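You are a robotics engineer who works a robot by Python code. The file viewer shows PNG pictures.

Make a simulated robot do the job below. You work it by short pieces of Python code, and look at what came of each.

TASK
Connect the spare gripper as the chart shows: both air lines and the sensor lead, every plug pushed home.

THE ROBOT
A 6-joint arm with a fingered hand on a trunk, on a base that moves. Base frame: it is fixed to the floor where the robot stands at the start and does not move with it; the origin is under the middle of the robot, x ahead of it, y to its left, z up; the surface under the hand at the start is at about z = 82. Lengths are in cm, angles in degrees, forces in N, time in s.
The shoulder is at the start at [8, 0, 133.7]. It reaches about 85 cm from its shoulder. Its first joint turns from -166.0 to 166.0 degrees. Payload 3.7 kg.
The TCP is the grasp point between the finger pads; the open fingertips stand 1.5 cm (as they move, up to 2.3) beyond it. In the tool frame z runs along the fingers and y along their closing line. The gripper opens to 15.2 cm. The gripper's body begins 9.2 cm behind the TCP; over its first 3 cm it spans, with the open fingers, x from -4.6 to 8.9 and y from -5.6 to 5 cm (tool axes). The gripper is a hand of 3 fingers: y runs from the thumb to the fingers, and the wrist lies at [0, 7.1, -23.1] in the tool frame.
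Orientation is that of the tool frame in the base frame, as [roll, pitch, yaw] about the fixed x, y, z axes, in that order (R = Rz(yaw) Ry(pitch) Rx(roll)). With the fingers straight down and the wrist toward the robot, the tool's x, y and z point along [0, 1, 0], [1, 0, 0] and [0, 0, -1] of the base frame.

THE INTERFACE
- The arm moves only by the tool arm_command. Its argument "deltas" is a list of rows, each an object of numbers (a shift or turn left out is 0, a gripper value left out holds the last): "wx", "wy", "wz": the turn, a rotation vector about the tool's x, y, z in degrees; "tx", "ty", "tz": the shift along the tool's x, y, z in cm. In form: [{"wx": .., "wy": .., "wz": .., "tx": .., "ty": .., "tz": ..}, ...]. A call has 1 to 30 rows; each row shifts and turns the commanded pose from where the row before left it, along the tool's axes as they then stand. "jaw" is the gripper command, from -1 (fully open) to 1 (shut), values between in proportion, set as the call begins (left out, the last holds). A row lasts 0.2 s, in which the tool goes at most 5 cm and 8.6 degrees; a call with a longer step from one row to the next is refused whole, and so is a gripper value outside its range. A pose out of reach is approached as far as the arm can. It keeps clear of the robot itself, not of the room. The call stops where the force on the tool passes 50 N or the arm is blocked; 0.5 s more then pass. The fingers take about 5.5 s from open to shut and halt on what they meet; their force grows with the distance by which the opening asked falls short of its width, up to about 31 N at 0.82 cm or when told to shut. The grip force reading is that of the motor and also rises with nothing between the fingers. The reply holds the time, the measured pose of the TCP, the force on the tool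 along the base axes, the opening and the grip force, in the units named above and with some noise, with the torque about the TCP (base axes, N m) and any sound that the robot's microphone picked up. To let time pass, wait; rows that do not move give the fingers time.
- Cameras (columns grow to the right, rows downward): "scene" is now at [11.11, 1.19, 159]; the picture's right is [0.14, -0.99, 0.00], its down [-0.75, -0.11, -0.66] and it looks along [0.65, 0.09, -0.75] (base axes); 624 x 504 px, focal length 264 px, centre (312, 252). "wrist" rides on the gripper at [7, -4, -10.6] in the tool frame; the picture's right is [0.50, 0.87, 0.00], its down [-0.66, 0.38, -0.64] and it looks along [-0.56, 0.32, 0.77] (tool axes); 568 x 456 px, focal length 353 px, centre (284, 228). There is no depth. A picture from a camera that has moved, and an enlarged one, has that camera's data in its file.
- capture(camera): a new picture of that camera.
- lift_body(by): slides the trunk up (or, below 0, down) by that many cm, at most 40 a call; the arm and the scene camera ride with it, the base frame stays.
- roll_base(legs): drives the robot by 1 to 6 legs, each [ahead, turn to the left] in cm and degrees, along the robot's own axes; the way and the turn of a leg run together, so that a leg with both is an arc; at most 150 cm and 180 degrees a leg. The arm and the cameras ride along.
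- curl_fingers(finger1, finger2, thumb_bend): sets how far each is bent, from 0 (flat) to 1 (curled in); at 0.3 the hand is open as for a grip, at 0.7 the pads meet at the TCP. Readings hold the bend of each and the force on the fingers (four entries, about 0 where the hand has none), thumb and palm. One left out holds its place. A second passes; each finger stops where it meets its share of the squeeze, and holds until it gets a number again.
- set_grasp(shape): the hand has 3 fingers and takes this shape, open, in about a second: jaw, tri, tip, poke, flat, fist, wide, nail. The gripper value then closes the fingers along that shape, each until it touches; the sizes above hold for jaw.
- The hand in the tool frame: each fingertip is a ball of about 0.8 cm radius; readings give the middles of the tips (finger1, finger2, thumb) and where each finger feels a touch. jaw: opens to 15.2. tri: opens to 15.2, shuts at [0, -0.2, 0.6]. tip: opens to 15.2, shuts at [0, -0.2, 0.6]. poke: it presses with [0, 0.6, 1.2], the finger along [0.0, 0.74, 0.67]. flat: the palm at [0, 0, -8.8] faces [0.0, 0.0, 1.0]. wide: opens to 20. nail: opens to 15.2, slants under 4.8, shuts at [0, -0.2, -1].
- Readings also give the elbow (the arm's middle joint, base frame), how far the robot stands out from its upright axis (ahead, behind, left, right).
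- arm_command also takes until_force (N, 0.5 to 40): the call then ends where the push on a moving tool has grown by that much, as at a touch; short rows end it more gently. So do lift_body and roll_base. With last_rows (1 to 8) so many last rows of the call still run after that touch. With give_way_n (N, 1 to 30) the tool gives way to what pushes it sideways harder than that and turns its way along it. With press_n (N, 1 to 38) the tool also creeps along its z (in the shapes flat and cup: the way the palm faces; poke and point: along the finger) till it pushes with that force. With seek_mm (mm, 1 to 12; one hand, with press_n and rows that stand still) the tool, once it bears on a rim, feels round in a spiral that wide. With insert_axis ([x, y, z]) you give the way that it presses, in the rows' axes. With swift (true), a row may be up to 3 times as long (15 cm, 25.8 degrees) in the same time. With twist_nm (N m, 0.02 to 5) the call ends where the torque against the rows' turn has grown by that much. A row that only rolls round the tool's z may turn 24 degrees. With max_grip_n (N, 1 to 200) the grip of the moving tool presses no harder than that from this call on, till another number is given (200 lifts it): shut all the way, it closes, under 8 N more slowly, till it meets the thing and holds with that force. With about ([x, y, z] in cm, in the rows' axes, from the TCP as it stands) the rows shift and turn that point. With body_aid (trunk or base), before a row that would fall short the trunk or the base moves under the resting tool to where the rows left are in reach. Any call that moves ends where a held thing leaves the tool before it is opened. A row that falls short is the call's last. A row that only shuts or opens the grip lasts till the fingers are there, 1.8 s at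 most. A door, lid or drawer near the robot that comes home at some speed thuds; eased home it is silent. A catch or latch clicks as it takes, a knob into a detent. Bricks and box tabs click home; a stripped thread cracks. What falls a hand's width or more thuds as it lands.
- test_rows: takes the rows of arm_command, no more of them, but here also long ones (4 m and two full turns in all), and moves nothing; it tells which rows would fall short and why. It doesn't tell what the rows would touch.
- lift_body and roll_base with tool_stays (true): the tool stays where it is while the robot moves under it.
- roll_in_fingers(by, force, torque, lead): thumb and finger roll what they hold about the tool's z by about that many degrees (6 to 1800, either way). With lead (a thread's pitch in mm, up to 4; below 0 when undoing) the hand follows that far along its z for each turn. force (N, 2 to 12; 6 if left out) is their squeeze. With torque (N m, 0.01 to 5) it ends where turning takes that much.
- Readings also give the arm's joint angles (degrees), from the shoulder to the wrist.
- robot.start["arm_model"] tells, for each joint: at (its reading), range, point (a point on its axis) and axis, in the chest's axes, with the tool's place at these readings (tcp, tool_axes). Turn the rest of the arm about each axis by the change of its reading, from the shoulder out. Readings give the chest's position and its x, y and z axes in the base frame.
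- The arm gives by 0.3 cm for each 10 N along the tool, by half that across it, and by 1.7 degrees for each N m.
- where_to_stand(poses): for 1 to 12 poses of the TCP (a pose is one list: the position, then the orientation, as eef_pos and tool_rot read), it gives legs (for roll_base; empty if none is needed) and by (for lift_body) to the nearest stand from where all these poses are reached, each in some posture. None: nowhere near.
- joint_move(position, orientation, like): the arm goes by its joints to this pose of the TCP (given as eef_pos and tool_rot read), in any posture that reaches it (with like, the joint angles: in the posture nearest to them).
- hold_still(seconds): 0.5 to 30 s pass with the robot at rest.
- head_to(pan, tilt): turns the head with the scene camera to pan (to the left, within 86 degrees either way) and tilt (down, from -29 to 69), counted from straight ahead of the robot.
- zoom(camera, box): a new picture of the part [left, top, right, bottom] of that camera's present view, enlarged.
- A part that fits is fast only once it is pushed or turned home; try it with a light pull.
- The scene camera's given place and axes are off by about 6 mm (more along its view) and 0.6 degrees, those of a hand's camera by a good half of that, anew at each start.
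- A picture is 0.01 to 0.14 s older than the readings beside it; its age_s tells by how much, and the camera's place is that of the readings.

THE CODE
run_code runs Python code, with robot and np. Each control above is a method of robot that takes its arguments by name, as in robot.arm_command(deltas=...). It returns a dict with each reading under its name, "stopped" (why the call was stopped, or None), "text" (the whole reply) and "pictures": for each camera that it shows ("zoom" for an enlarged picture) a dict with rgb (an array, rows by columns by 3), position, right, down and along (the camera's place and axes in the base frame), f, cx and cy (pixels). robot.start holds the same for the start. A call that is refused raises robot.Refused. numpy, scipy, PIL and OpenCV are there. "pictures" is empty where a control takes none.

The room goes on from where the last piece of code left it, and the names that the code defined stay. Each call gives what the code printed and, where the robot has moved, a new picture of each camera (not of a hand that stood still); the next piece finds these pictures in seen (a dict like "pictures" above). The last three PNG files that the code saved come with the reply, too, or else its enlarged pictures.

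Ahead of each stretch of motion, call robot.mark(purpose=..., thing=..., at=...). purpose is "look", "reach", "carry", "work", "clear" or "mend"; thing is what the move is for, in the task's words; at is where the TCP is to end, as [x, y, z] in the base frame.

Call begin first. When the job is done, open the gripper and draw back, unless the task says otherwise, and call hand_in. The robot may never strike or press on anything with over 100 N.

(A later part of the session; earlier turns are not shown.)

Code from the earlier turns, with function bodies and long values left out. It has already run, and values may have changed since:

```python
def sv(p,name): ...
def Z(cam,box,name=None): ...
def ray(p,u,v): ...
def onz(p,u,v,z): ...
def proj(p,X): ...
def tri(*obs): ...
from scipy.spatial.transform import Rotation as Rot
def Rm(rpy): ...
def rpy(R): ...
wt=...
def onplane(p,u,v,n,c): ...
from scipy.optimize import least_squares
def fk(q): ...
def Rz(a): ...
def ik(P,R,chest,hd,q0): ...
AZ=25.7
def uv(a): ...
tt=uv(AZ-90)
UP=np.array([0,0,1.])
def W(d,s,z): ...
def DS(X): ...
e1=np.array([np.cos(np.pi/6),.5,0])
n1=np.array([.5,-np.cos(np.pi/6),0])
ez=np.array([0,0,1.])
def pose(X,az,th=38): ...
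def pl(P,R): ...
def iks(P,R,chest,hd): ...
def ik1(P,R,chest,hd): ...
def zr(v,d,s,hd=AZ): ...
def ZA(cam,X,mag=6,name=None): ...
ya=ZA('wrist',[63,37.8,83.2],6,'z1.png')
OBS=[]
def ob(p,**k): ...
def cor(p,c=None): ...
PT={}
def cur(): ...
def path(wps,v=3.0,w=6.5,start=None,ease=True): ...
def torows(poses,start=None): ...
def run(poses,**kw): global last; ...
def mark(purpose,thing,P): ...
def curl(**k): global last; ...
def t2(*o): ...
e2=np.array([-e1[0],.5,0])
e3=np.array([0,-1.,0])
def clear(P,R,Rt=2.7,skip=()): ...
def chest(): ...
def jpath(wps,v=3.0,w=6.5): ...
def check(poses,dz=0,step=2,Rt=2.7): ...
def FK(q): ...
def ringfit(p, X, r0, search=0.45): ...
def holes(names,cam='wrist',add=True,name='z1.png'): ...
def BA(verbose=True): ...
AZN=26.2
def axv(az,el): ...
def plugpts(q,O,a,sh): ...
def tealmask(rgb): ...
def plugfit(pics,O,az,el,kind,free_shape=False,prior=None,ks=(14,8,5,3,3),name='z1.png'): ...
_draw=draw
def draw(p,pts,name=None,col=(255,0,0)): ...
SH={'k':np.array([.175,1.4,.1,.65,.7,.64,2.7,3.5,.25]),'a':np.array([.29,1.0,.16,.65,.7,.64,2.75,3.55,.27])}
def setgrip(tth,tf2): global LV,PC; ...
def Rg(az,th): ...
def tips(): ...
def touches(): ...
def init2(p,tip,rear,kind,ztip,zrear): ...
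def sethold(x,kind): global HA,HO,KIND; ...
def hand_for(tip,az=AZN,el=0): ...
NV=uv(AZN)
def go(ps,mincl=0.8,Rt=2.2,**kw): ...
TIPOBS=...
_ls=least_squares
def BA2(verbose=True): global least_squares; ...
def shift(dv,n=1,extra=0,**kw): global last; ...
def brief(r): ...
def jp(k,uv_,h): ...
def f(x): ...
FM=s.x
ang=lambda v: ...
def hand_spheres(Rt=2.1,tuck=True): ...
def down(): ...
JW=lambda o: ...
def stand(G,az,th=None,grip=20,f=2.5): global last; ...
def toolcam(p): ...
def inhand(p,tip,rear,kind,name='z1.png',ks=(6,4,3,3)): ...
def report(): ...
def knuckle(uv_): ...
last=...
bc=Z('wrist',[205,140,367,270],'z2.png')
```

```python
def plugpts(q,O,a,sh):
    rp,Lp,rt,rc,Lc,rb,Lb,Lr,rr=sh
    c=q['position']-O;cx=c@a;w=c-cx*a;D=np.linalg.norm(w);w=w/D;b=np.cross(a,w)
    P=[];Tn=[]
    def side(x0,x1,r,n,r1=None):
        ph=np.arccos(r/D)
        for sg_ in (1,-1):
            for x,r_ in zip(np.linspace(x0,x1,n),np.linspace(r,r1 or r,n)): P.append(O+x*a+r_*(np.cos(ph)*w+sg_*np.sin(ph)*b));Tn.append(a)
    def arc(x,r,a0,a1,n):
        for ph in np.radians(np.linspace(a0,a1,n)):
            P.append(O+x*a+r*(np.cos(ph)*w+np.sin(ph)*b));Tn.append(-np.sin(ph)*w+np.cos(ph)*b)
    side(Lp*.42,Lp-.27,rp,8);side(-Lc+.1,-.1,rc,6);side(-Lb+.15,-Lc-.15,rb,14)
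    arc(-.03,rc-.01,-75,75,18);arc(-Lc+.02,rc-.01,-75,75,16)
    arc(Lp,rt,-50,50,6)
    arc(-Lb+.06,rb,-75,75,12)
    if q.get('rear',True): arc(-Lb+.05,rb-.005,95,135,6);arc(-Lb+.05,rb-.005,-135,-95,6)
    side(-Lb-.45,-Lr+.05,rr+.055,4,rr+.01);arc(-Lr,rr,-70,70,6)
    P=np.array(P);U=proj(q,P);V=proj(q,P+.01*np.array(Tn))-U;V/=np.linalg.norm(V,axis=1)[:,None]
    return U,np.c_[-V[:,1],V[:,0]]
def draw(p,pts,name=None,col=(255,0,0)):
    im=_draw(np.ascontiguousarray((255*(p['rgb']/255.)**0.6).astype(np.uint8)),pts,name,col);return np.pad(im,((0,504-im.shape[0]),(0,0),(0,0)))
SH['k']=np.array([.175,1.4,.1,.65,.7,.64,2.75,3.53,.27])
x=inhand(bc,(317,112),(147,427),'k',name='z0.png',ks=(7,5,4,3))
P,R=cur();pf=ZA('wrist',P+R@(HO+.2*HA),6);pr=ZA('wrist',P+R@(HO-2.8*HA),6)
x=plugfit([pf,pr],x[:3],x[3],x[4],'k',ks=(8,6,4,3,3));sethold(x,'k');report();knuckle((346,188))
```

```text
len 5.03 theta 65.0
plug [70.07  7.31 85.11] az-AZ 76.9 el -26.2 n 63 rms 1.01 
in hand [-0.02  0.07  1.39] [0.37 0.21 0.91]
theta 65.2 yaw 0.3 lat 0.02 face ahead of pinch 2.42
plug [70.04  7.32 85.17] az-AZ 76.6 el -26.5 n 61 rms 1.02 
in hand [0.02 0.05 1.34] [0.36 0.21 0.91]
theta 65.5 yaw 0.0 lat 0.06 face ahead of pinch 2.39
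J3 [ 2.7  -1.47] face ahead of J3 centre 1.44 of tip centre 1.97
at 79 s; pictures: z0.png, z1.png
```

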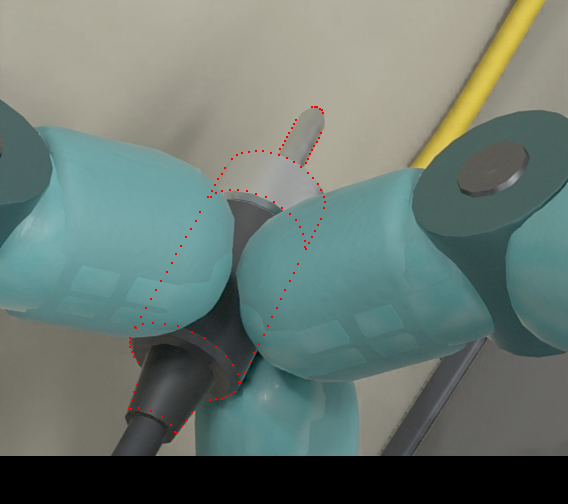

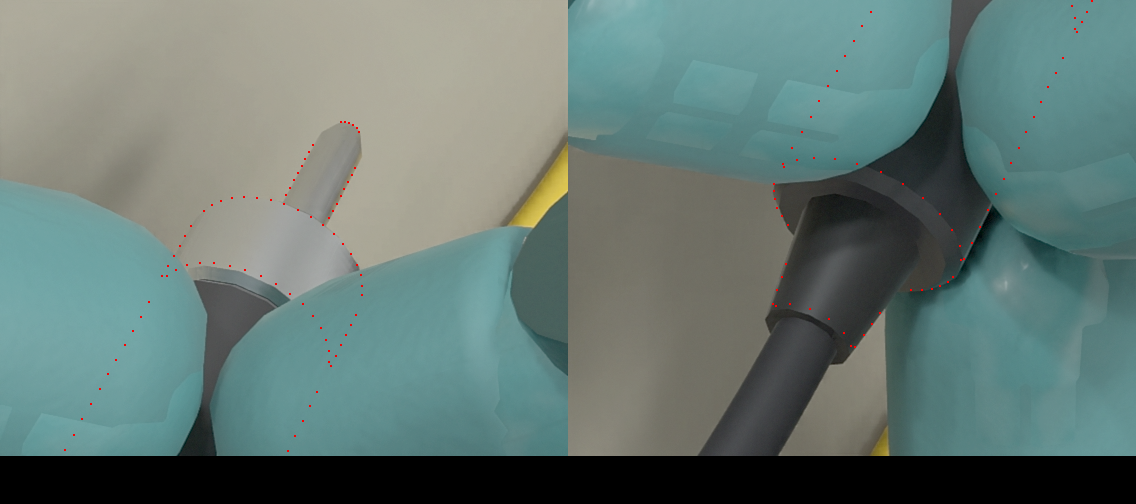

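```python
def hand_spheres(Rt=2.1):
    S=[]
    for nm,e,r in (('f2',e2,Rt),('th',e3,Rt),('f1',e1,Rt if Rt>1.8 else .55)):
        S+=[(nm+'tip',r*e-1.03*ez,.85),(nm+'J3',(r+2.13)*e-1.6*ez,1.0),(nm+'J2',(r+4.1)*e-4.35*ez,1.15),(nm+'mid',(r+7.7)/2*e-7.2*ez,1.25)]
    for a in range(0,360,45): S+=[('body',uv(a)*3.6-10.4*ez,1.4),('body',uv(a)*3.6-13*ez,1.4)]
    S+=[('cam',np.array([7.8,-4.5,-11.7]),2.6),('mount',np.array([0,2.5,-17.7]),4.5),('wrist',np.array([0,7.1,-23.1]),5.)]
    return S
def hand_for(tip,az=AZN,el=0,roll=0):
    L=n1-HA*(n1@HA);L/=np.linalg.norm(L);a=axv(az,el);l=Rot.from_rotvec(a*np.radians(roll)).apply(uv(az+90))
    R=np.c_[a,l,np.cross(a,l)]@np.c_[HA,L,np.cross(HA,L)].T
    return tip-R@(HO+HA*SH[KIND][1]),R
BA2(['v1','sens'])
g=hand_for(PT['sens']-2.2*NV)
ps=jpath([pose(W(68.5,15,88.3),AZ+52,46),pose(W(68,29,88.3),AZ+20,58),g],v=2.6,w=6)
check(ps,Rt=1.6)
mark('carry','sensor lead plug to SENSOR',g[0])
if go(ps,Rt=1.6):
    print(last['width'],last['gripper_force'])
    bc=Z('wrist',[205,120,367,250],'z2.png')
```

```text
cal {'wrist': array([-0.07, -0.11, -0.29, -0.1 ,  0.18, -0.21]), 'scene': array([-0.02,  0.18, -0.28,  0.06,  0.54,  0.2 ])} sd [0.06 0.06 0.12 0.09 0.14 0.13] rms 0.38 max pose shift 0.07
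bad []
sens [76.51 42.46 86.39] [0.16 0.13 0.09]
v1 [76.99 -0.42 86.39] [0.06 0.06 0.09]
0 [69.4  9.8 86.6] [ -19.   19.   66.   32. -104.   -4.] 0.0 ((2.6, 'f2J2', 'valve'), (3.4, 'thJ3'))
2 [69.3 12.  87.7] [ -16.   11.   79.   36. -102.    4.] 0.0 ((4.0, 'f2J2', 'valve'), (4.3, 'thJ3'))
4 [68.4 15.4 88.3] [-10.   3.  89.  40. -98.   8.] 0.0 ((6.0, 'f2J3', 'valve'), (4.9, 'f2J3'))
6 [67.3 20.  87.7] [ -2.  -5.  95.  43. -92.   7.] 0.0 ((7.5, 'f1J3', 'valve'), (4.2, 'f2J3'))
8 [67.1 24.8 87.7] [  7. -11.  98.  45. -87.   5.] 0.0 ((8.1, 'f2J3', 'gblock'), (4.1, 'f2J3'))
10 [68.2 29.5 88.4] [ 16. -13.  99.  48. -83.   2.] 0.0 ((6.3, 'f1J3', 'gblock'), (4.8, 'f2J3'))
12 [69.5 34.2 88.6] [ 24. -13.  97.  50. -80.  -2.] 0.0 ((5.2, 'f1J3', 'gblock'), (4.9, 'thJ3'))
14 [70.  39.1 87.5] [ 32. -11.  92.  52. -77.  -7.] 0.0 ((4.6, 'f1J3', 'gblock'), (3.8, 'thJ3'))
16 [70.3 42.  86.7] [ 37.  -9.  87.  54. -77. -11.] 0.0 ((4.3, 'f1J3', 'gblock'), (3.0, 'thJ3'))
17 [70.4 42.5 86.6] [ 37.  -9.  86.  54. -76. -12.] 0.0 ((4.3, 'f1J3', 'gblock'), (2.9, 'thJ3'))
every row is in reach
t 82.8 DS [71.68 42.48 86.76] F(d,s,z) [-0.79  0.73 -0.4 ] M [-0.01, -0.01, -0.01] bend [0.76, 0.72, 0.59] ff [6.1, 17.0, 0.1, 0.0, 17.0, 0.0] tips [[0.33, 0.34, -0.94], [-1.4, 0.77, -0.95], [0.04, -1.46, -0.98]] | None
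  extra {'touch': [[-0.09, 0.02, -0.24], [-1.09, 0.03, -0.33], [-0.52, -1.01, -0.37]]}
  err [-0.    0.01 -0.15] [-0.05  0.29 -0.23]
0.65 14.4
at 83 s; pictures: scene, wrist, z2.png
```

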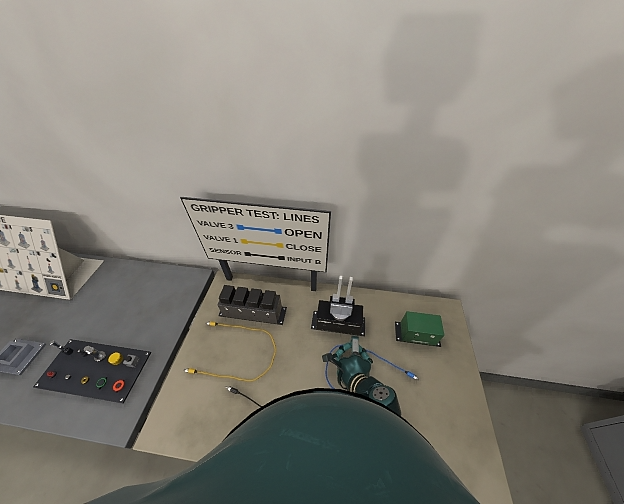

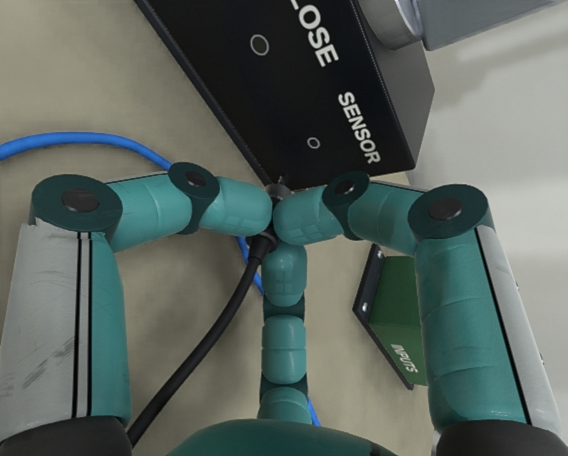

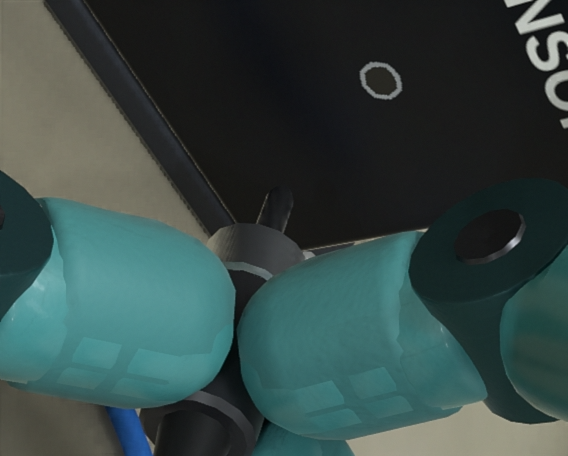

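```python
HR={'v1':.352,'v2':.352,'v3':.352,'v4':.352,'open':.352,'close':.352,'sens':.24,'A':.24,'B':.24}
holes(['sens','close'],name='z2.png')
def BA2(verbose=True):
    global least_squares
    names=sorted({o[2] for o in OBS if sum(1 for k in OBS if k[2]==o[2])>1})
    def extra(x):
        X=lambda n:x[12+3*names.index(n):15+3*names.index(n)]
        sp=np.array([np.linalg.norm(X(a)-X(b)) for a,b in [('v1','v2'),('v2','v3'),('v3','v4'),('open','close'),('close','sens'),('A','B')]])
        return np.r_[np.concatenate([(proj(cor(p,x[:6]),X_)-u)/s for p,X_,u,s in TIPOBS]),(sp-sp.mean())/.015]
    least_squares=lambda f,x0,**k:_ls(lambda x:np.r_[f(x),extra(x)],x0,**k)
    try: BA(verbose)
    finally: least_squares=_ls
BA2(['v1','v3','open','close','sens','B'])
bc=Z('wrist',[205,150,355,270],'z0.png')
```

```text
sens [303.08 243.76] [0.   0.16 0.26] 70.0
close [313.16 251.96] [-0.01  0.17  0.37] 70.0
cal {'wrist': array([-0.08, -0.07, -0.31, -0.12,  0.2 , -0.22]), 'scene': array([ 0.01,  0.14, -0.32,  0.06,  0.54,  0.18])} sd [0.06 0.06 0.09 0.08 0.12 0.1 ] rms 0.4 max pose shift 0.08
bad []
B [76.28 67.09 86.44] [0.15 0.1  0.08]
close [76.58 37.71 86.43] [0.09 0.06 0.08]
open [76.64 32.92 86.42] [0.09 0.06 0.08]
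sens [76.52 42.51 86.45] [0.09 0.06 0.08]
v1 [77.   -0.39 86.43] [0.05 0.05 0.08]
v3 [76.89  9.17 86.43] [0.06 0.05 0.08]
at 83 s; pictures: z2.png, z0.png
```

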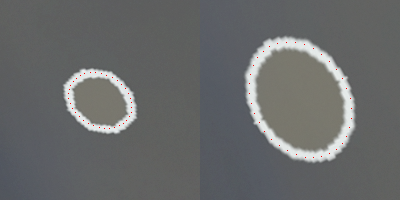

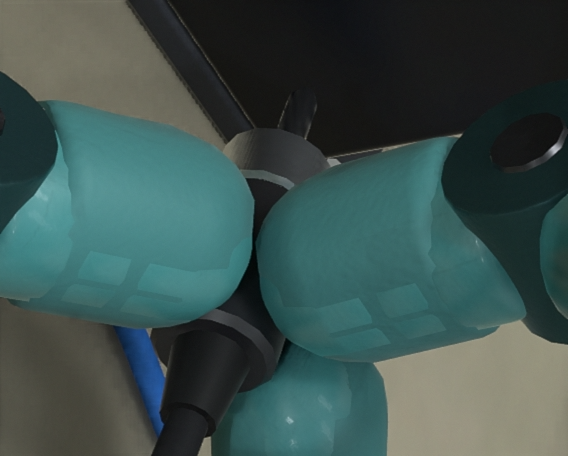

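```python
x=inhand(bc,(305,95),(187,422),'k',name='z0.png',ks=(7,5,4,3))
def refit(x=None,ks=(8,6,4,3,3),pri=True):
    P,R=cur()
    if x is None:
        a=R@HA;x=np.r_[P+R@HO,np.degrees(np.arctan2(a[1],a[0])),np.degrees(np.arcsin(a[2]))]
    a=axv(x[3],x[4]);pf=ZA('wrist',x[:3]+.4*a,6);pr=ZA('wrist',x[:3]-2.8*a,6)
    ft=np.array(last['fingertips']);c=(ft[1]+ft[2])@n1/2
    x=plugfit([pf,pr],x[:3],x[3],x[4],KIND,ks=ks,prior=(lambda O,a:np.array([((R.T@(O-1.7*a-P))@n1-c)/.05,(R.T@a)@n1/.06])) if pri else None)
    sethold(x,KIND);report();return x,pf,pr
x,pf,pr=refit(x,pri=False);x,pf,pr=refit(x)
sc=ZA('scene',x[:3],6,'z2.png');print(proj(cor(sc),[x[:3]+1.4*axv(x[3],x[4]),PT['sens']]))
```

```text
len 4.97 theta 74.8
plug [73.04 42.51 86.06] az-AZ 0.4 el -9.3 n 57 rms 1.11 
in hand [-0.08  0.    1.53] [0.23 0.13 0.96]
theta 74.5 yaw 0.2 lat -0.0 face ahead of pinch 2.59
plug [73.03 42.51 86.07] az-AZ 0.1 el -9.4 n 56 rms 1.21 
in hand [-0.07  0.    1.52] [0.23 0.13 0.96]
theta 74.6 yaw -0.1 lat 0.01 face ahead of pinch 2.58
plug [73.03 42.51 86.07] az-AZ 0.1 el -9.4 n 57 rms 1.18 
in hand [-0.07  0.    1.52] [0.23 0.13 0.96]
theta 74.6 yaw -0.1 lat 0.01 face ahead of pinch 2.58
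[[297.31 225.04]
 [299.92 183.77]]
at 83 s; pictures: z0.png, z1.png, z2.png
```

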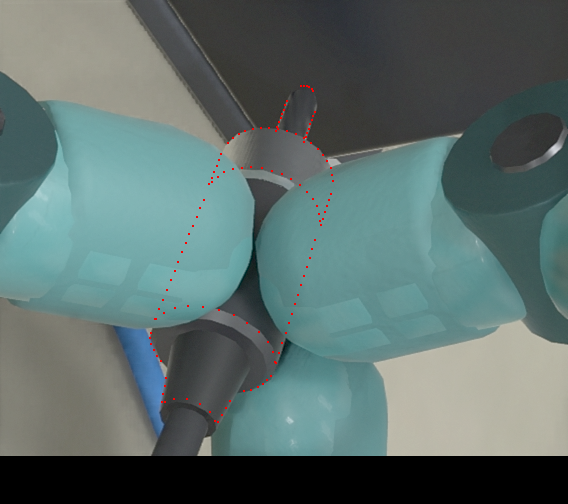

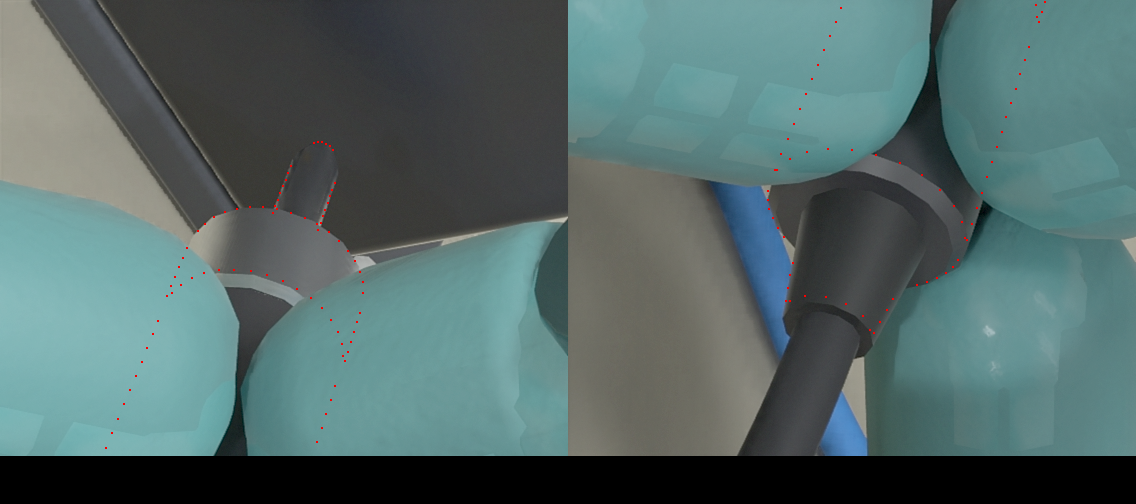

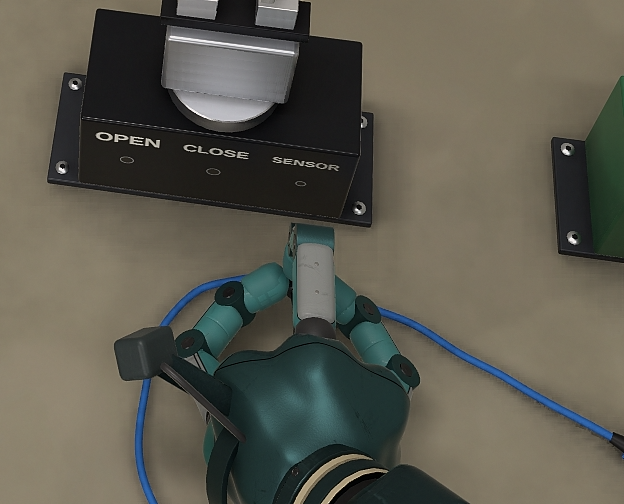

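```python
g=hand_for(PT['sens']-0.55*NV)
ps=path([g],v=.5,w=2.5);check(ps,Rt=1.6)
def relerr(n,add=True):
    x,pf,pr=refit()
    c,dx,s,ring=ringfit(pf,PT[n],HR[n],search=.3);draw(pf,ring[::2],'z2.png')
    H=PT[n]+dx[0]*tt+dx[1]*UP;tip=x[:3]+SH[KIND][1]*axv(x[3],x[4])
    e=H-tip;print('ring',np.round(dx,3),round(s),'hole - tip (fwd,right,up)',np.array([e@NV,e@uv(AZN-90),e[2]]))
    return H,tip,x
HR.update(sens=.255,A=.255,B=.255,open=.36,close=.36)
if go(ps,Rt=1.6): H,tip,x=relerr('sens')
```

```text
0 [70.6 42.5 86.4] [ 37.  -9.  85.  55. -75. -13.] 0.0 ((4.1, 'f1J3', 'gblock'), (2.7, 'f2J3'))
2 [71.4 42.5 86.4] [ 38.  -8.  80.  60. -72. -20.] 0.0 ((3.6, 'f1J3', 'gblock'), (2.4, 'f2J2'))
4 [71.8 42.5 86.4] [ 38.  -7.  77.  63. -71. -25.] 0.0 ((3.4, 'f1J3', 'gblock'), (2.2, 'f2J2'))
5 [71.9 42.5 86.4] [ 38.  -7.  77.  63. -71. -26.] 0.0 ((3.3, 'f1J3', 'gblock'), (2.2, 'thJ2'))
every row is in reach
t 84.5 DS [73.14 42.42 87.04] F(d,s,z) [ 0.27 -0.09 -0.4 ] M [0.01, 0.02, -0.02] bend [0.76, 0.72, 0.59] ff [6.3, 17.1, 0.0, 0.0, 17.2, 0.1] tips [[0.41, 0.28, -0.96], [-1.41, 0.81, -0.94], [0.04, -1.46, -0.98]] | None
  extra {'touch': [[-0.02, -0.01, -0.2], [-1.12, 0.14, -0.23], [-0.46, -0.94, -0.31]]}
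  err [ 0.02 -0.08  0.13] [ 0.28 -0.05  0.06]
plug [74.53 42.45 86.58] az-AZ 1.7 el 1.0 n 42 rms 1.09 
in hand [-0.09  0.    1.46] [0.25 0.12 0.96]
theta 73.8 yaw 1.0 lat -0.02 face ahead of pinch 2.52
ring [0.18 0.12 0.26] 70 hole - tip (fwd,right,up) [ 0.59  0.28 -0.04]
at 84 s; pictures: scene, wrist, z1.png, z2.png
```

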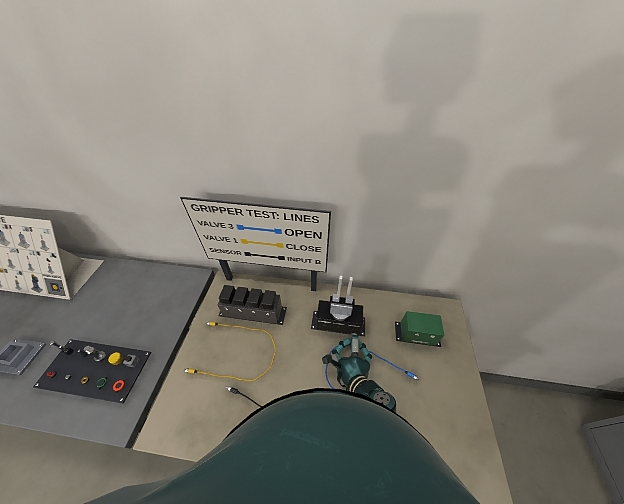

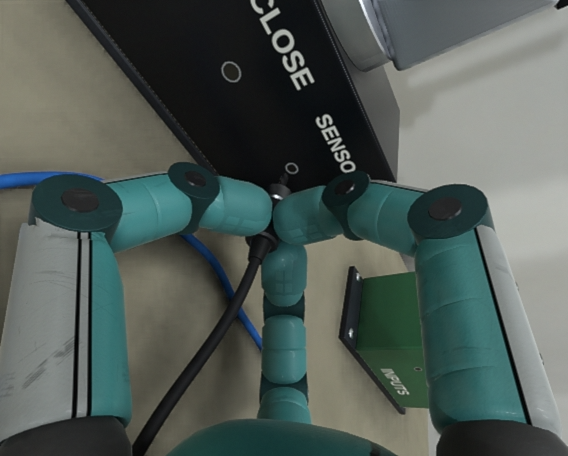

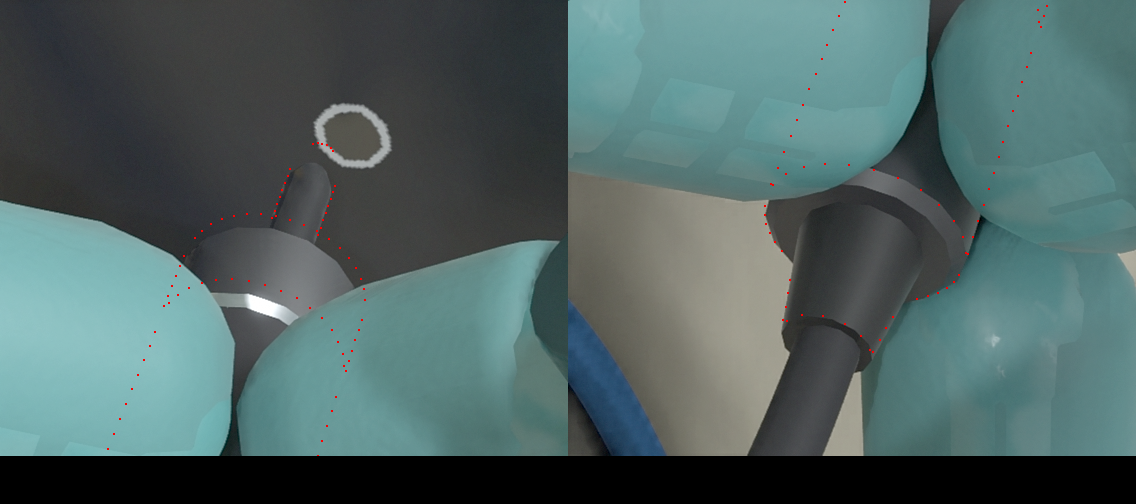

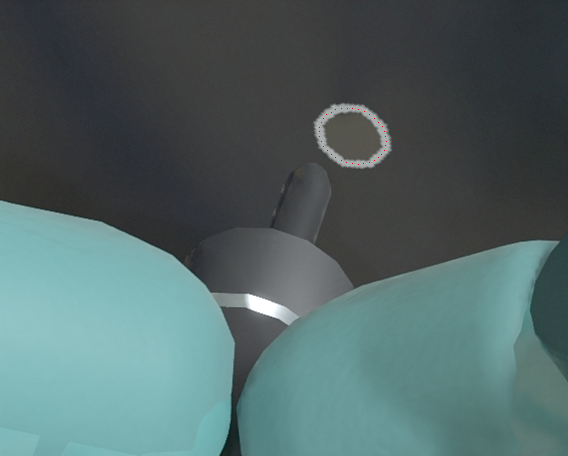

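```python
P,R=cur()
A0=np.c_[wt['right'],wt['down'],wt['along']]
for p in [seen['wrist'],pf,pr]+[robot.capture(camera='wrist')['pictures']['wrist'] for i in range(3)]:
    print(R.T@(p['position']-P),np.degrees(Rot.from_matrix(R.T@np.c_[p['right'],p['down'],p['along']]@A0.T).as_rotvec()),p['cx'],p['cy'],p['age_s'])
```

```text
[  7.01  -3.84 -10.5 ] [-0.06  0.13 -0.02] 284.0 228.0 0.113
[  8.19  -3.42 -11.06] [ 4.47 -8.37 -0.02] 309.8 474.0 0.11
[  8.19  -3.42 -11.06] [ 4.47 -8.37 -0.02] 436.0 134.4 0.11
[  7.01  -3.84 -10.5 ] [-0.06  0.13 -0.02] 284.0 228.0 0.113
[  7.01  -3.84 -10.5 ] [-0.06  0.13 -0.02] 284.0 228.0 0.113
[  7.01  -3.84 -10.5 ] [-0.06  0.13 -0.02] 284.0 228.0 0.113
at 84 s; pictures: none, as the robot has not moved
```

```python
CT=np.array([6.98,-4.0,-10.6])
A0=np.c_[[.5,np.sqrt(.75),0],[-.6634,.383,-.6428],[-.5567,.3214,.766]]
def fixp(p):
    P,R=cur();B=R@A0
    return dict(p,position=P+R@CT,right=B[:,0],down=B[:,1],along=B[:,2],raw=p['position'])
def ZW(X,mag=6,name=None):
    p=fixp(robot.capture(camera='wrist')['pictures']['wrist'])
    u,v=proj(cor(p),X);H,Wd=456,568;w=Wd/mag;h=H/mag
    l=float(np.clip(u-w/2,0,Wd-w));t=float(np.clip(v-h/2,0,H-h))
    return fixp(Z('wrist',[l,t,l+w,t+h],name))
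def refit(x=None,ks=(14,10,7,5,4,3,3),pri=True):
    P,R=cur()
    if x is None:
        a=R@HA;x=np.r_[P+R@HO,np.degrees(np.arctan2(a[1],a[0])),np.degrees(np.arcsin(a[2]))]
    a=axv(x[3],x[4]);pf=ZW(x[:3]+.4*a,6);pr=ZW(x[:3]-2.8*a,6)
    ft=np.array(last['fingertips']);c=(ft[1]+ft[2])@n1/2
    x=plugfit([pf,pr],x[:3],x[3],x[4],KIND,ks=ks,prior=(lambda O,a:np.array([((R.T@(O-1.7*a-P))@n1-c)/.05,(R.T@a)@n1/.04])) if pri else None)
    sethold(x,KIND);report();return x,pf,pr
PITCH=np.linalg.norm(PT['v1']-PT['v4'])/3;print(PITCH)
TV=uv(AZN-90)
def holepair(n,m):
    out=[]
    for k in (n,m):
        p=ZW(PT[k],6);c,dx,s,ring=ringfit(p,PT[k],HR[k],search=.35);out.append((cor(p),c));print(k,np.round(dx,3),round(s))
    sg_=np.round((PT[m]-PT[n])@TV/PITCH)
    def f(X): return np.r_[(proj(out[0][0],X)-out[0][1])/.5,(proj(out[1][0],X+sg_*PITCH*TV)-out[1][1])/2.5,(X-PT[n])/.15]
    s=_ls(f,PT[n]);print('hole',DS(s.x),'res',np.round(s.fun,1));return s.x
H=holepair('sens','close')
bc=fixp(Z('wrist',[205,150,355,270]))
x=inhand(bc,(305,95),(187,422),'k',name='z0.png',ks=(7,5,4,3))
for pri in (False,True):
    x,pf,pr=refit(x,pri=pri,ks=(8,6,4,3,3));tip=x[:3]+1.4*axv(x[3],x[4]);e=H-tip;print('hole - tip (fwd,right,up)',np.array([e@NV,e@TV,e[2]]))
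```

```text
4.785582830482177
sens [ 0.12 -0.06  0.26] 70
close [ 0.07 -0.07  0.36] 70
hole [76.33 42.52 86.5 ] res [ 0.2 -0.3 -0.8  1.  -1.1 -0.6  0.4]
len 4.93 theta 74.8
plug [74.55 42.52 86.28] az-AZ 0.5 el -0.3 n 57 rms 1.02 
in hand [-0.37 -0.08  1.56] [0.22 0.13 0.97]
theta 75.1 yaw -0.2 lat -0.05 face ahead of pinch 2.54
plug [74.57 42.52 86.27] az-AZ 0.4 el -0.3 n 58 rms 1.07 
in hand [-0.38 -0.08  1.58] [0.22 0.13 0.97]
theta 75.1 yaw -0.2 lat -0.05 face ahead of pinch 2.55
hole - tip (fwd,right,up) [0.36 0.02 0.24]
plug [74.56 42.52 86.27] az-AZ 0.4 el -0.3 n 59 rms 1.03 
in hand [-0.38 -0.08  1.57] [0.22 0.13 0.97]
theta 75.1 yaw -0.3 lat -0.05 face ahead of pinch 2.55
hole - tip (fwd,right,up) [0.37 0.02 0.24]
at 84 s; pictures: z0.png, z1.png
```

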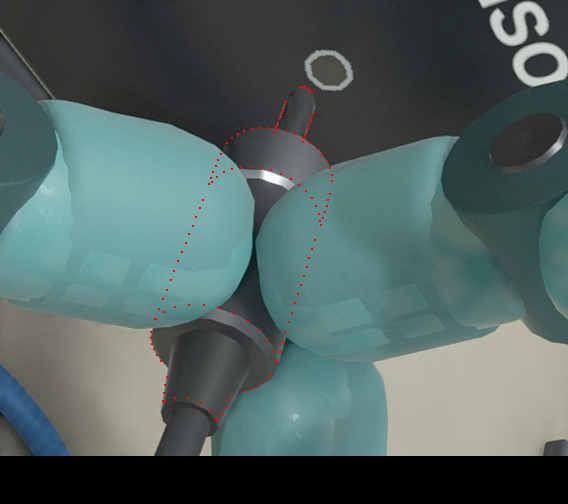

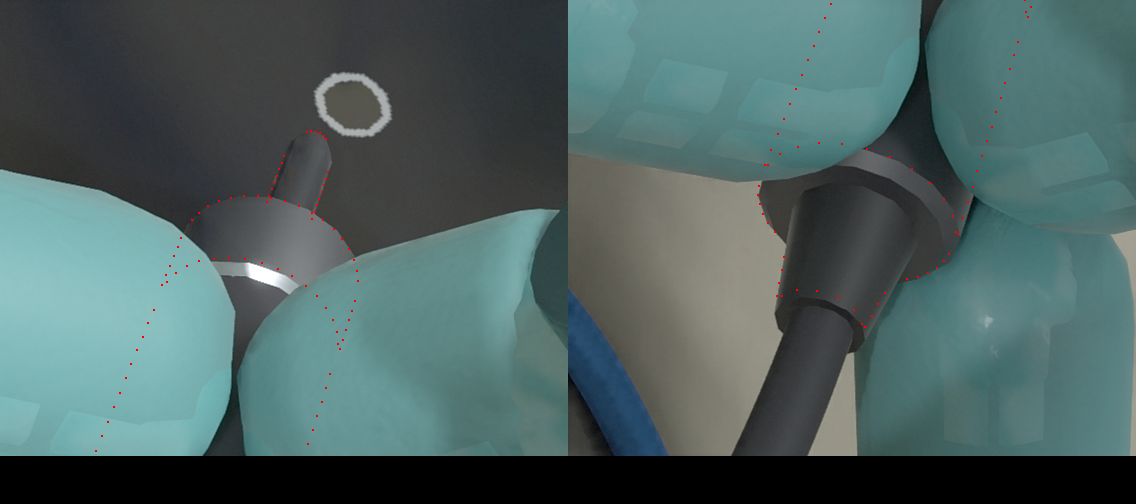

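```python
def look(n,m):
    global H,x
    H=holepair(n,m);x,pf,pr=refit(ks=(10,7,5,4,3,3));tip=x[:3]+SH[KIND][1]*axv(x[3],x[4]);e=H-tip
    e=np.array([e@NV,e@TV,e[2]]);print('hole - tip (fwd,right,up)',e);return e
mark('work','sensor lead plug into SENSOR',cur()[0]+1.8*NV)
shift(0.17*NV+0.04*TV+0.22*UP)
e=look('sens','close')
```

```text
t 85.2 DS [73.4  42.46 87.25] F(d,s,z) [-0.63 -0.08  0.5 ] M [0.01, 0.01, 0.03] bend [0.76, 0.72, 0.59] ff [5.1, 17.4, 0.0, 0.0, 17.4, 0.0] tips [[0.44, 0.35, -0.86], [-1.41, 0.81, -0.94], [0.04, -1.46, -0.98]] | None
  extra {'touch': [[-0.11, 0.0, -0.21], [-1.08, 0.07, -0.33], [-0.48, -1.03, -0.33]]}
sens [0.06 0.02 0.26] 59
close [0.03 0.   0.36] 70
hole [76.38 42.49 86.55] res [ 0.2 -0.3 -1.   1.1 -0.9 -0.3  0.7]
plug [74.82 42.56 86.5 ] az-AZ 0.4 el 0.1 n 59 rms 0.96 
in hand [-0.36 -0.08  1.57] [0.23 0.14 0.96]
theta 74.7 yaw -0.3 lat -0.05 face ahead of pinch 2.54
hole - tip (fwd,right,up) [ 0.17 -0.06  0.05]
at 85 s; pictures: scene, wrist, z1.png
```

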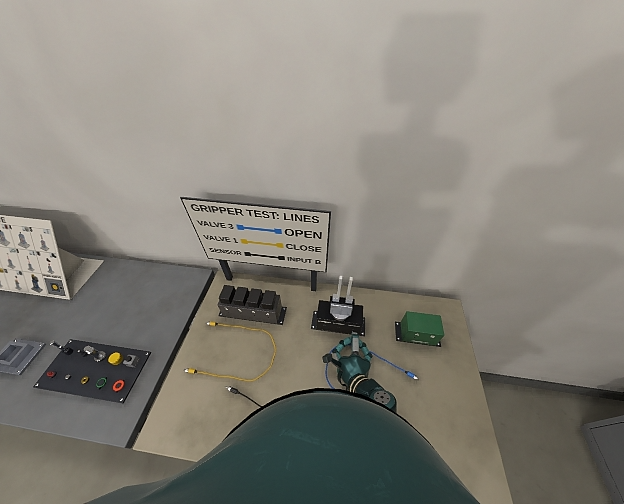

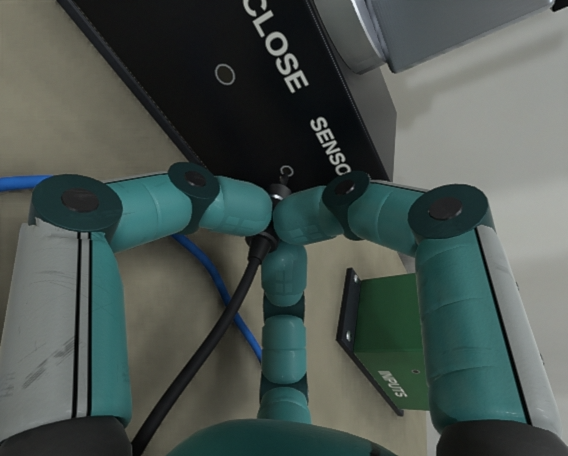

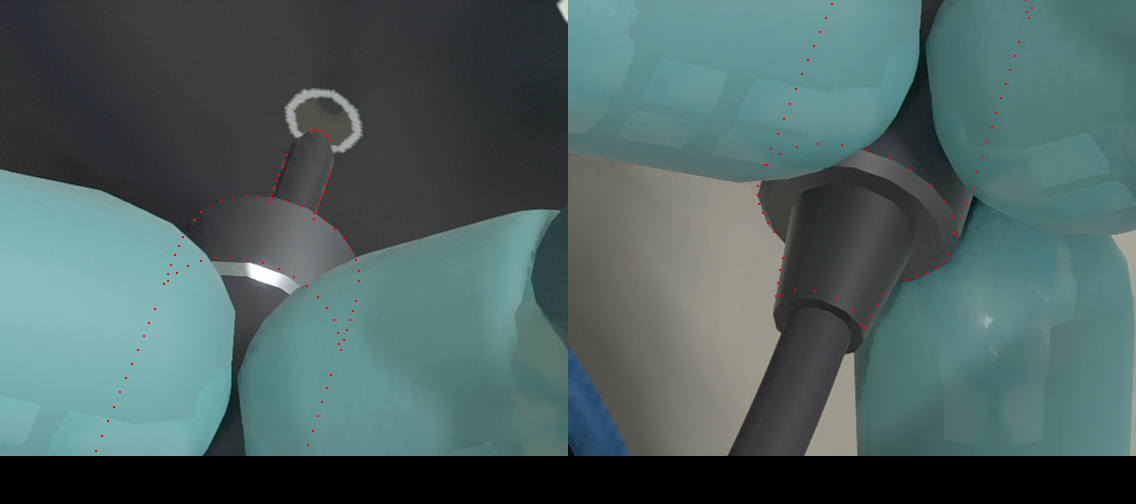

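```python
def push(vs,**kw):
    global last
    P,R=cur();rows=[dict(zip(('tx','ty','tz'),[float(a) for a in R.T@v])) for v in vs]
    last=robot.arm_command(deltas=rows,**kw);brief(last);print('  moved',DS(cur()[0]-P))
push([0.1*NV-0.05*TV+0.03*UP]+[0.13*NV]*11,until_force=4)
bc=fixp(Z('wrist',[235,140,330,216],'z1.png'))
```

```text
t 87.5 DS [74.18 42.55 87.15] F(d,s,z) [ 0.22 -0.45  0.7 ] M [0.02, -0.03, 0.01] bend [0.76, 0.72, 0.59] ff [10.4, 20.6, 0.0, 0.0, 22.0, 0.0] tips [[0.47, 0.33, -0.85], [-1.4, 0.82, -1.0], [0.04, -1.43, -1.0]] | stopped in row 9: the force on the tool changed by as much as was asked; the commanded pose now lies on the row's line, as far along as the tool got
  extra {'touch': [[-0.09, 0.02, -0.28], [-1.13, 0.15, -0.32], [-0.48, -0.9, -0.3]]}
  moved [ 0.78  0.09 -0.1 ]
at 88 s; pictures: scene, wrist, z1.png
```

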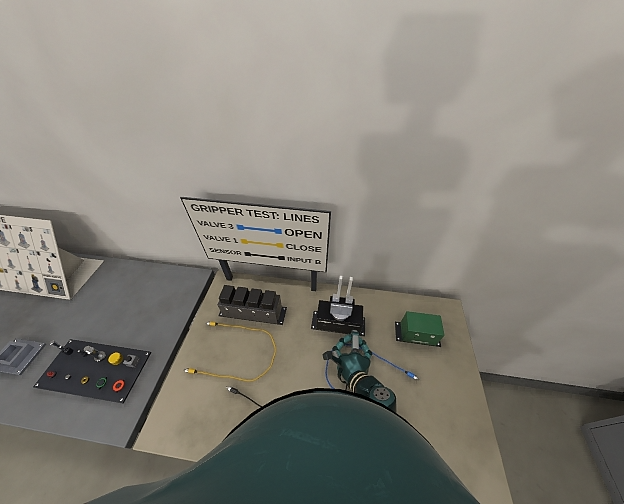

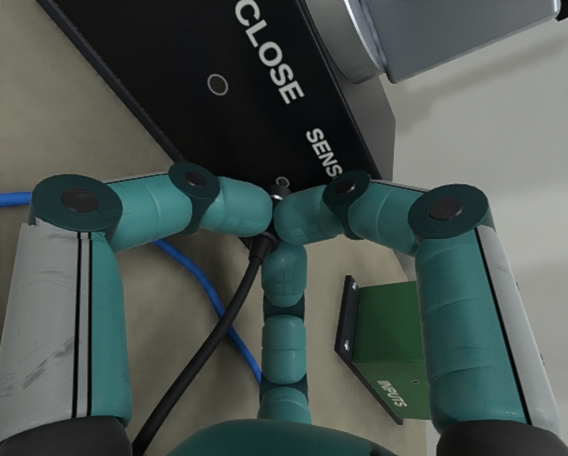

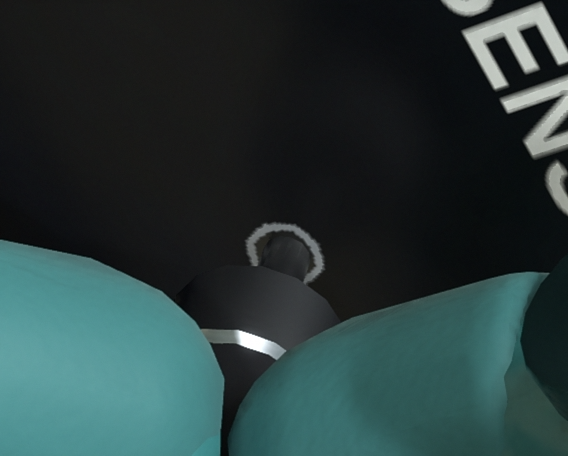

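```python
def gap(n,m):
    # socket face from the neighbour hole's ray and the plug's axis
    x,pf,pr=refit(ks=(10,7,5,4,3,3));a=axv(x[3],x[4])
    p=ZW(PT[m],6);c,dx,s,ring=ringfit(p,PT[m],HR[m],search=.45);q=cor(p);sg_=np.round((PT[m]-PT[n])@TV/PITCH)
    r=_ls(lambda g:proj(q,x[:3]+g[0]*a+sg_*PITCH*TV)-c,[0.]);print('gap by neighbour',r.x,'res',r.fun,'score',round(s),'gap by pose',round((PT[n]-x[:3])@NV,2))
gap('sens','close')
push([0.16*NV]*11,until_force=20)
gap('sens','close')
bc=fixp(Z('wrist',[235,140,330,216],'z2.png'))
sc=ZA('scene',PT['sens'],6,'z3.png')
```

```text
plug [75.68 42.71 86.34] az-AZ 1.1 el 0.4 n 50 rms 1.1 
in hand [-0.44 -0.03  1.66] [0.23 0.13 0.96]
theta 74.6 yaw 0.4 lat -0.12 face ahead of pinch 2.65
gap by neighbour [0.92] res [7.81 5.84] score 70 gap by pose 0.84
t 90.2 DS [75.12 42.45 87.22] F(d,s,z) [-13.6    2.89   0.1 ] M [-0.06, 0.04, -0.02] bend [0.76, 0.72, 0.59] ff [12.1, 24.1, 0.0, 0.0, 24.4, 0.0] tips [[0.47, 0.33, -0.85], [-1.4, 0.82, -1.0], [0.04, -1.43, -1.0]] | None
  extra {'touch': [[-0.09, 0.0, -0.16], [-1.09, 0.08, -0.31], [-0.49, -0.86, -0.37]], 'heard': 'snap'}
  moved [ 0.95 -0.1   0.07]
plug [76.38 42.59 86.53] az-AZ -2.2 el -1.2 n 40 rms 1.28 
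in hand [-0.36 -0.03  1.4 ] [0.19 0.17 0.97]
theta 75.8 yaw -2.8 lat 0.0 face ahead of pinch 2.43
gap by neighbour [0.01] res [-3.3  -2.93] score 70 gap by pose 0.13
at 90 s; pictures: scene, wrist, z1.png, z2.png, z3.png
```

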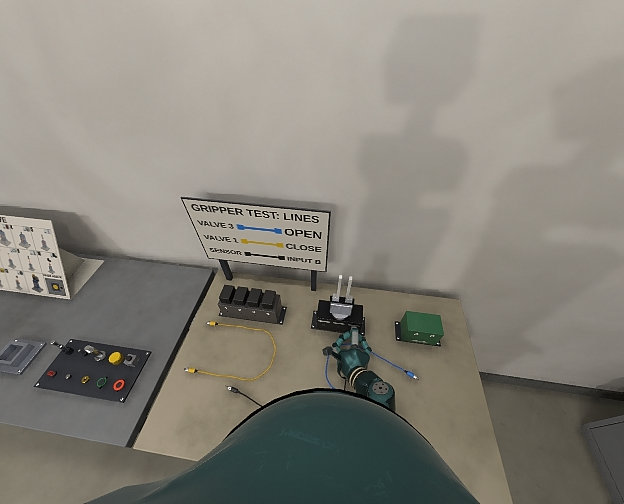

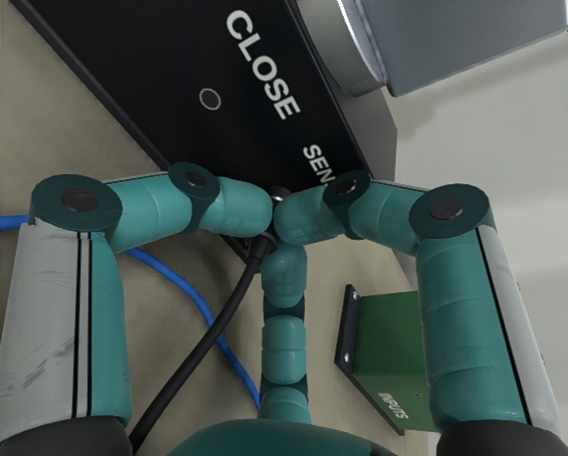

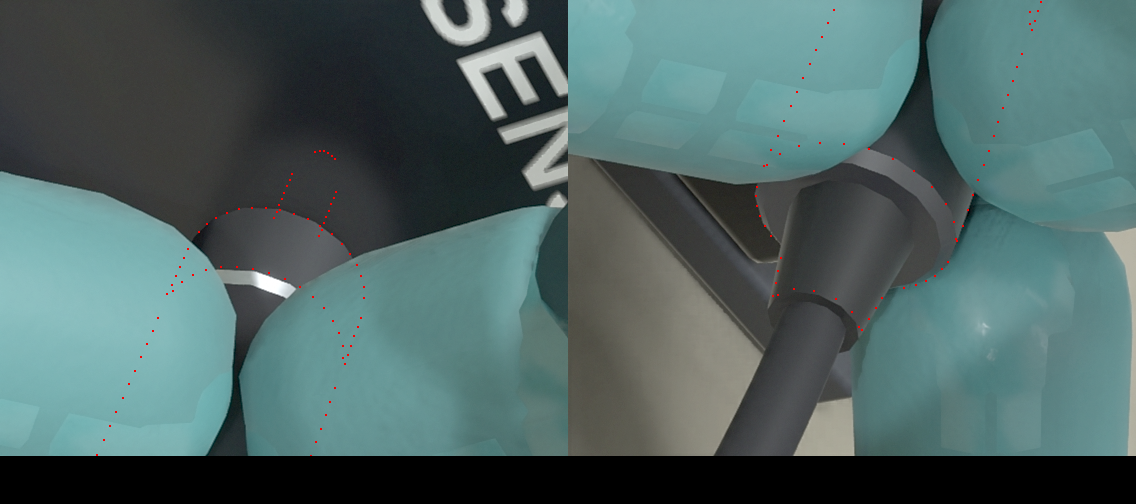

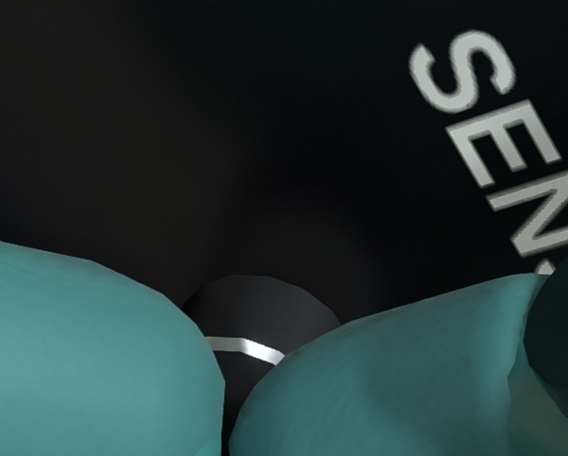

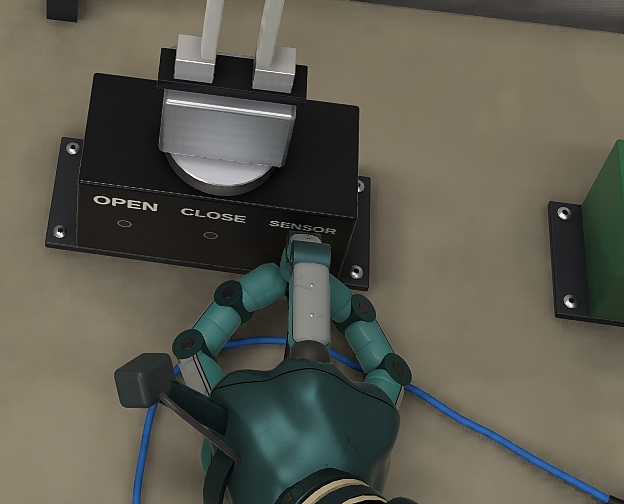

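```python
push([-0.34*NV]*3+[0*NV]*3)
gap('sens','close')
```

```text
t 91.9 DS [75.05 42.41 87.2 ] F(d,s,z) [ 3.04  1.98 -2.94] M [0.01, -0.01, -0.05] bend [0.76, 0.72, 0.59] ff [8.0, 19.5, 0.0, 0.0, 19.6, 0.1] tips [[0.47, 0.33, -0.85], [-1.4, 0.82, -1.0], [0.04, -1.43, -1.0]] | None
  extra {'touch': [[-0.01, 0.02, -0.26], [-1.11, 0.05, -0.24], [-0.52, -0.98, -0.39]]}
  moved [-0.07 -0.03 -0.02]
plug [76.42 42.56 86.44] az-AZ -0.9 el -1.6 n 40 rms 1.13 
in hand [-0.41 -0.04  1.52] [0.19 0.14 0.97]
theta 76.5 yaw -1.4 lat -0.05 face ahead of pinch 2.53
gap by neighbour [0.02] res [0.97 0.78] score 70 gap by pose 0.1
at 92 s; pictures: scene, wrist, z1.png
```

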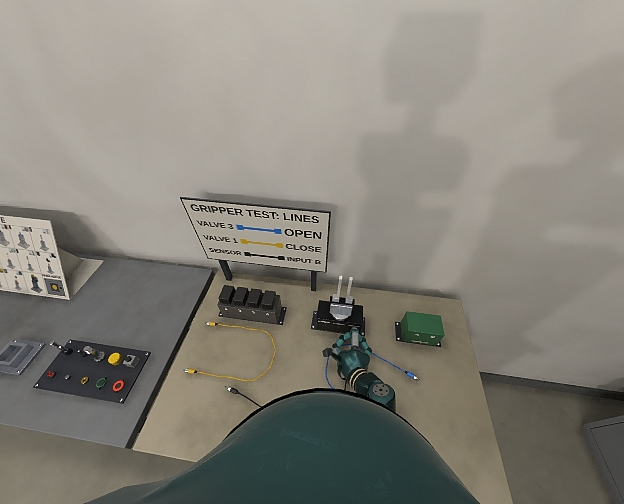

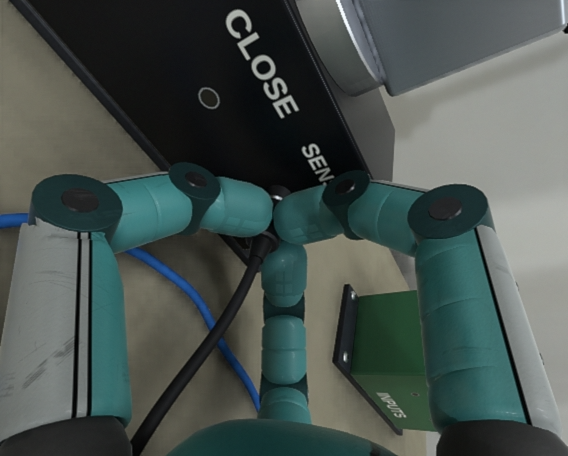

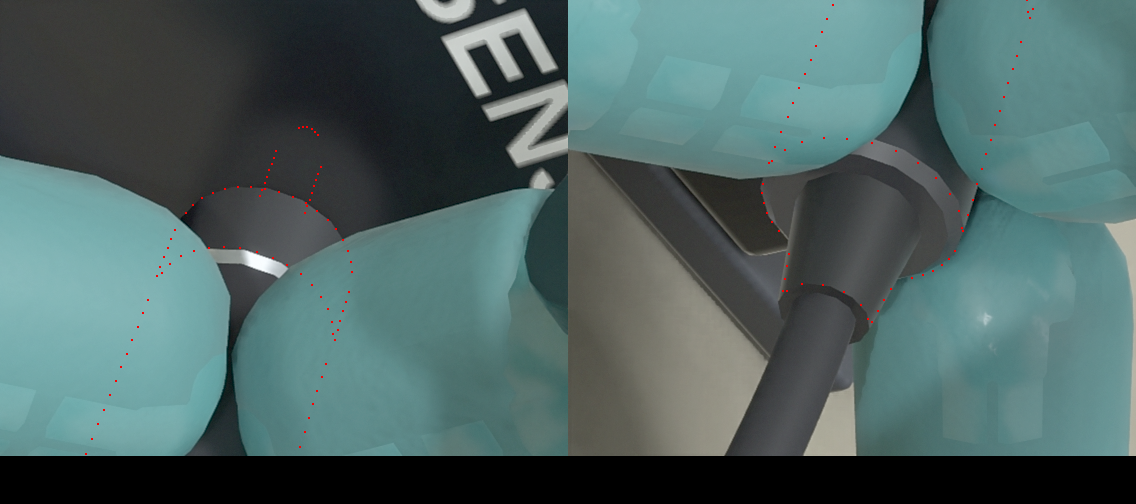

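```python
mark('clear','sensor lead plug',cur()[0]-3*NV+3*UP)
last=robot.arm_command(deltas=[{}]*2,jaw=JW(2.5));brief(last)
P,R=cur()
def tippose(X,az,th):   # pose that puts finger1's tip at X
    R=Rg(az,th);return X-R@(2.07*e1-1.03*ez),R
ch,hd=chest()
for z in (127,129,131,133):
    c=np.r_[ch[:2],z]
    print(z,[ (np.round(q[[3,5]]),round(e,2)) for q,e in [ik1(*p,c,hd) for p in [tippose(W(75.6,-5.7,82.95),AZ-3,-2),pose(W(69,-5.5,83),AZ+90,33),pose(W(69,-5.5,83),AZ+70,33),pose(W(69,-5.5,87),AZ+50,36),hand_for(PT['v1']),pose(W(57.5,-5.5,83),AZ+90,33)]]])
print(clear(*tippose(W(75.6,-5.7,82.95),AZ-3,-2),2.07))
print(DS(onz(cor(ya),380,138,82.6)),DS(onz(cor(ya),221,406,82.6)))
```

```text
t 93.9 DS [74.93 42.53 87.27] F(d,s,z) [ 0.57 -0.1  -0.88] M [0.0, 0.03, -0.01] bend [0.7, 0.69, 0.56] ff [0.0, 0.0, 0.0, 0.0, 0.1, 0.2] tips [[1.69, 1.01, -1.01], [-1.78, 0.99, -0.99], [-0.03, -2.1, -0.94]] | None
127 [(array([ 36., -83.]), np.float64(0.0)), (array([  52., -115.]), np.float64(0.46)), (array([  69., -111.]), np.float64(0.0)), (array([  88., -106.]), np.float64(0.0)), (array([ 96., -45.]), np.float64(0.0)), (array([  87., -115.]), np.float64(2.74))]
129 [(array([ 26., -77.]), np.float64(0.0)), (array([  50., -112.]), np.float64(0.0)), (array([  66., -108.]), np.float64(0.0)), (array([  85., -103.]), np.float64(0.0)), (array([ 91., -41.]), np.float64(0.0)), (array([  83., -115.]), np.float64(1.67))]
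131 [(array([ 14., -70.]), np.float64(0.31)), (array([  44., -108.]), np.float64(0.0)), (array([  61., -104.]), np.float64(0.0)), (array([  82., -100.]), np.float64(0.0)), (array([ 87., -37.]), np.float64(0.0)), (array([  79., -115.]), np.float64(0.55))]
133 [(array([ 14., -68.]), np.float64(0.92)), (array([  35., -102.]), np.float64(0.0)), (array([  56., -100.]), np.float64(0.0)), (array([ 79., -97.]), np.float64(0.0)), (array([ 82., -32.]), np.float64(0.0)), (array([  75., -113.]), np.float64(0.0))]
((0.7, 'body', 'sol'), (0.1, 'f1tip'))
[73.75 -8.54 82.6 ] [73.76 -4.04 82.6 ]
at 94 s; pictures: scene, wrist
```

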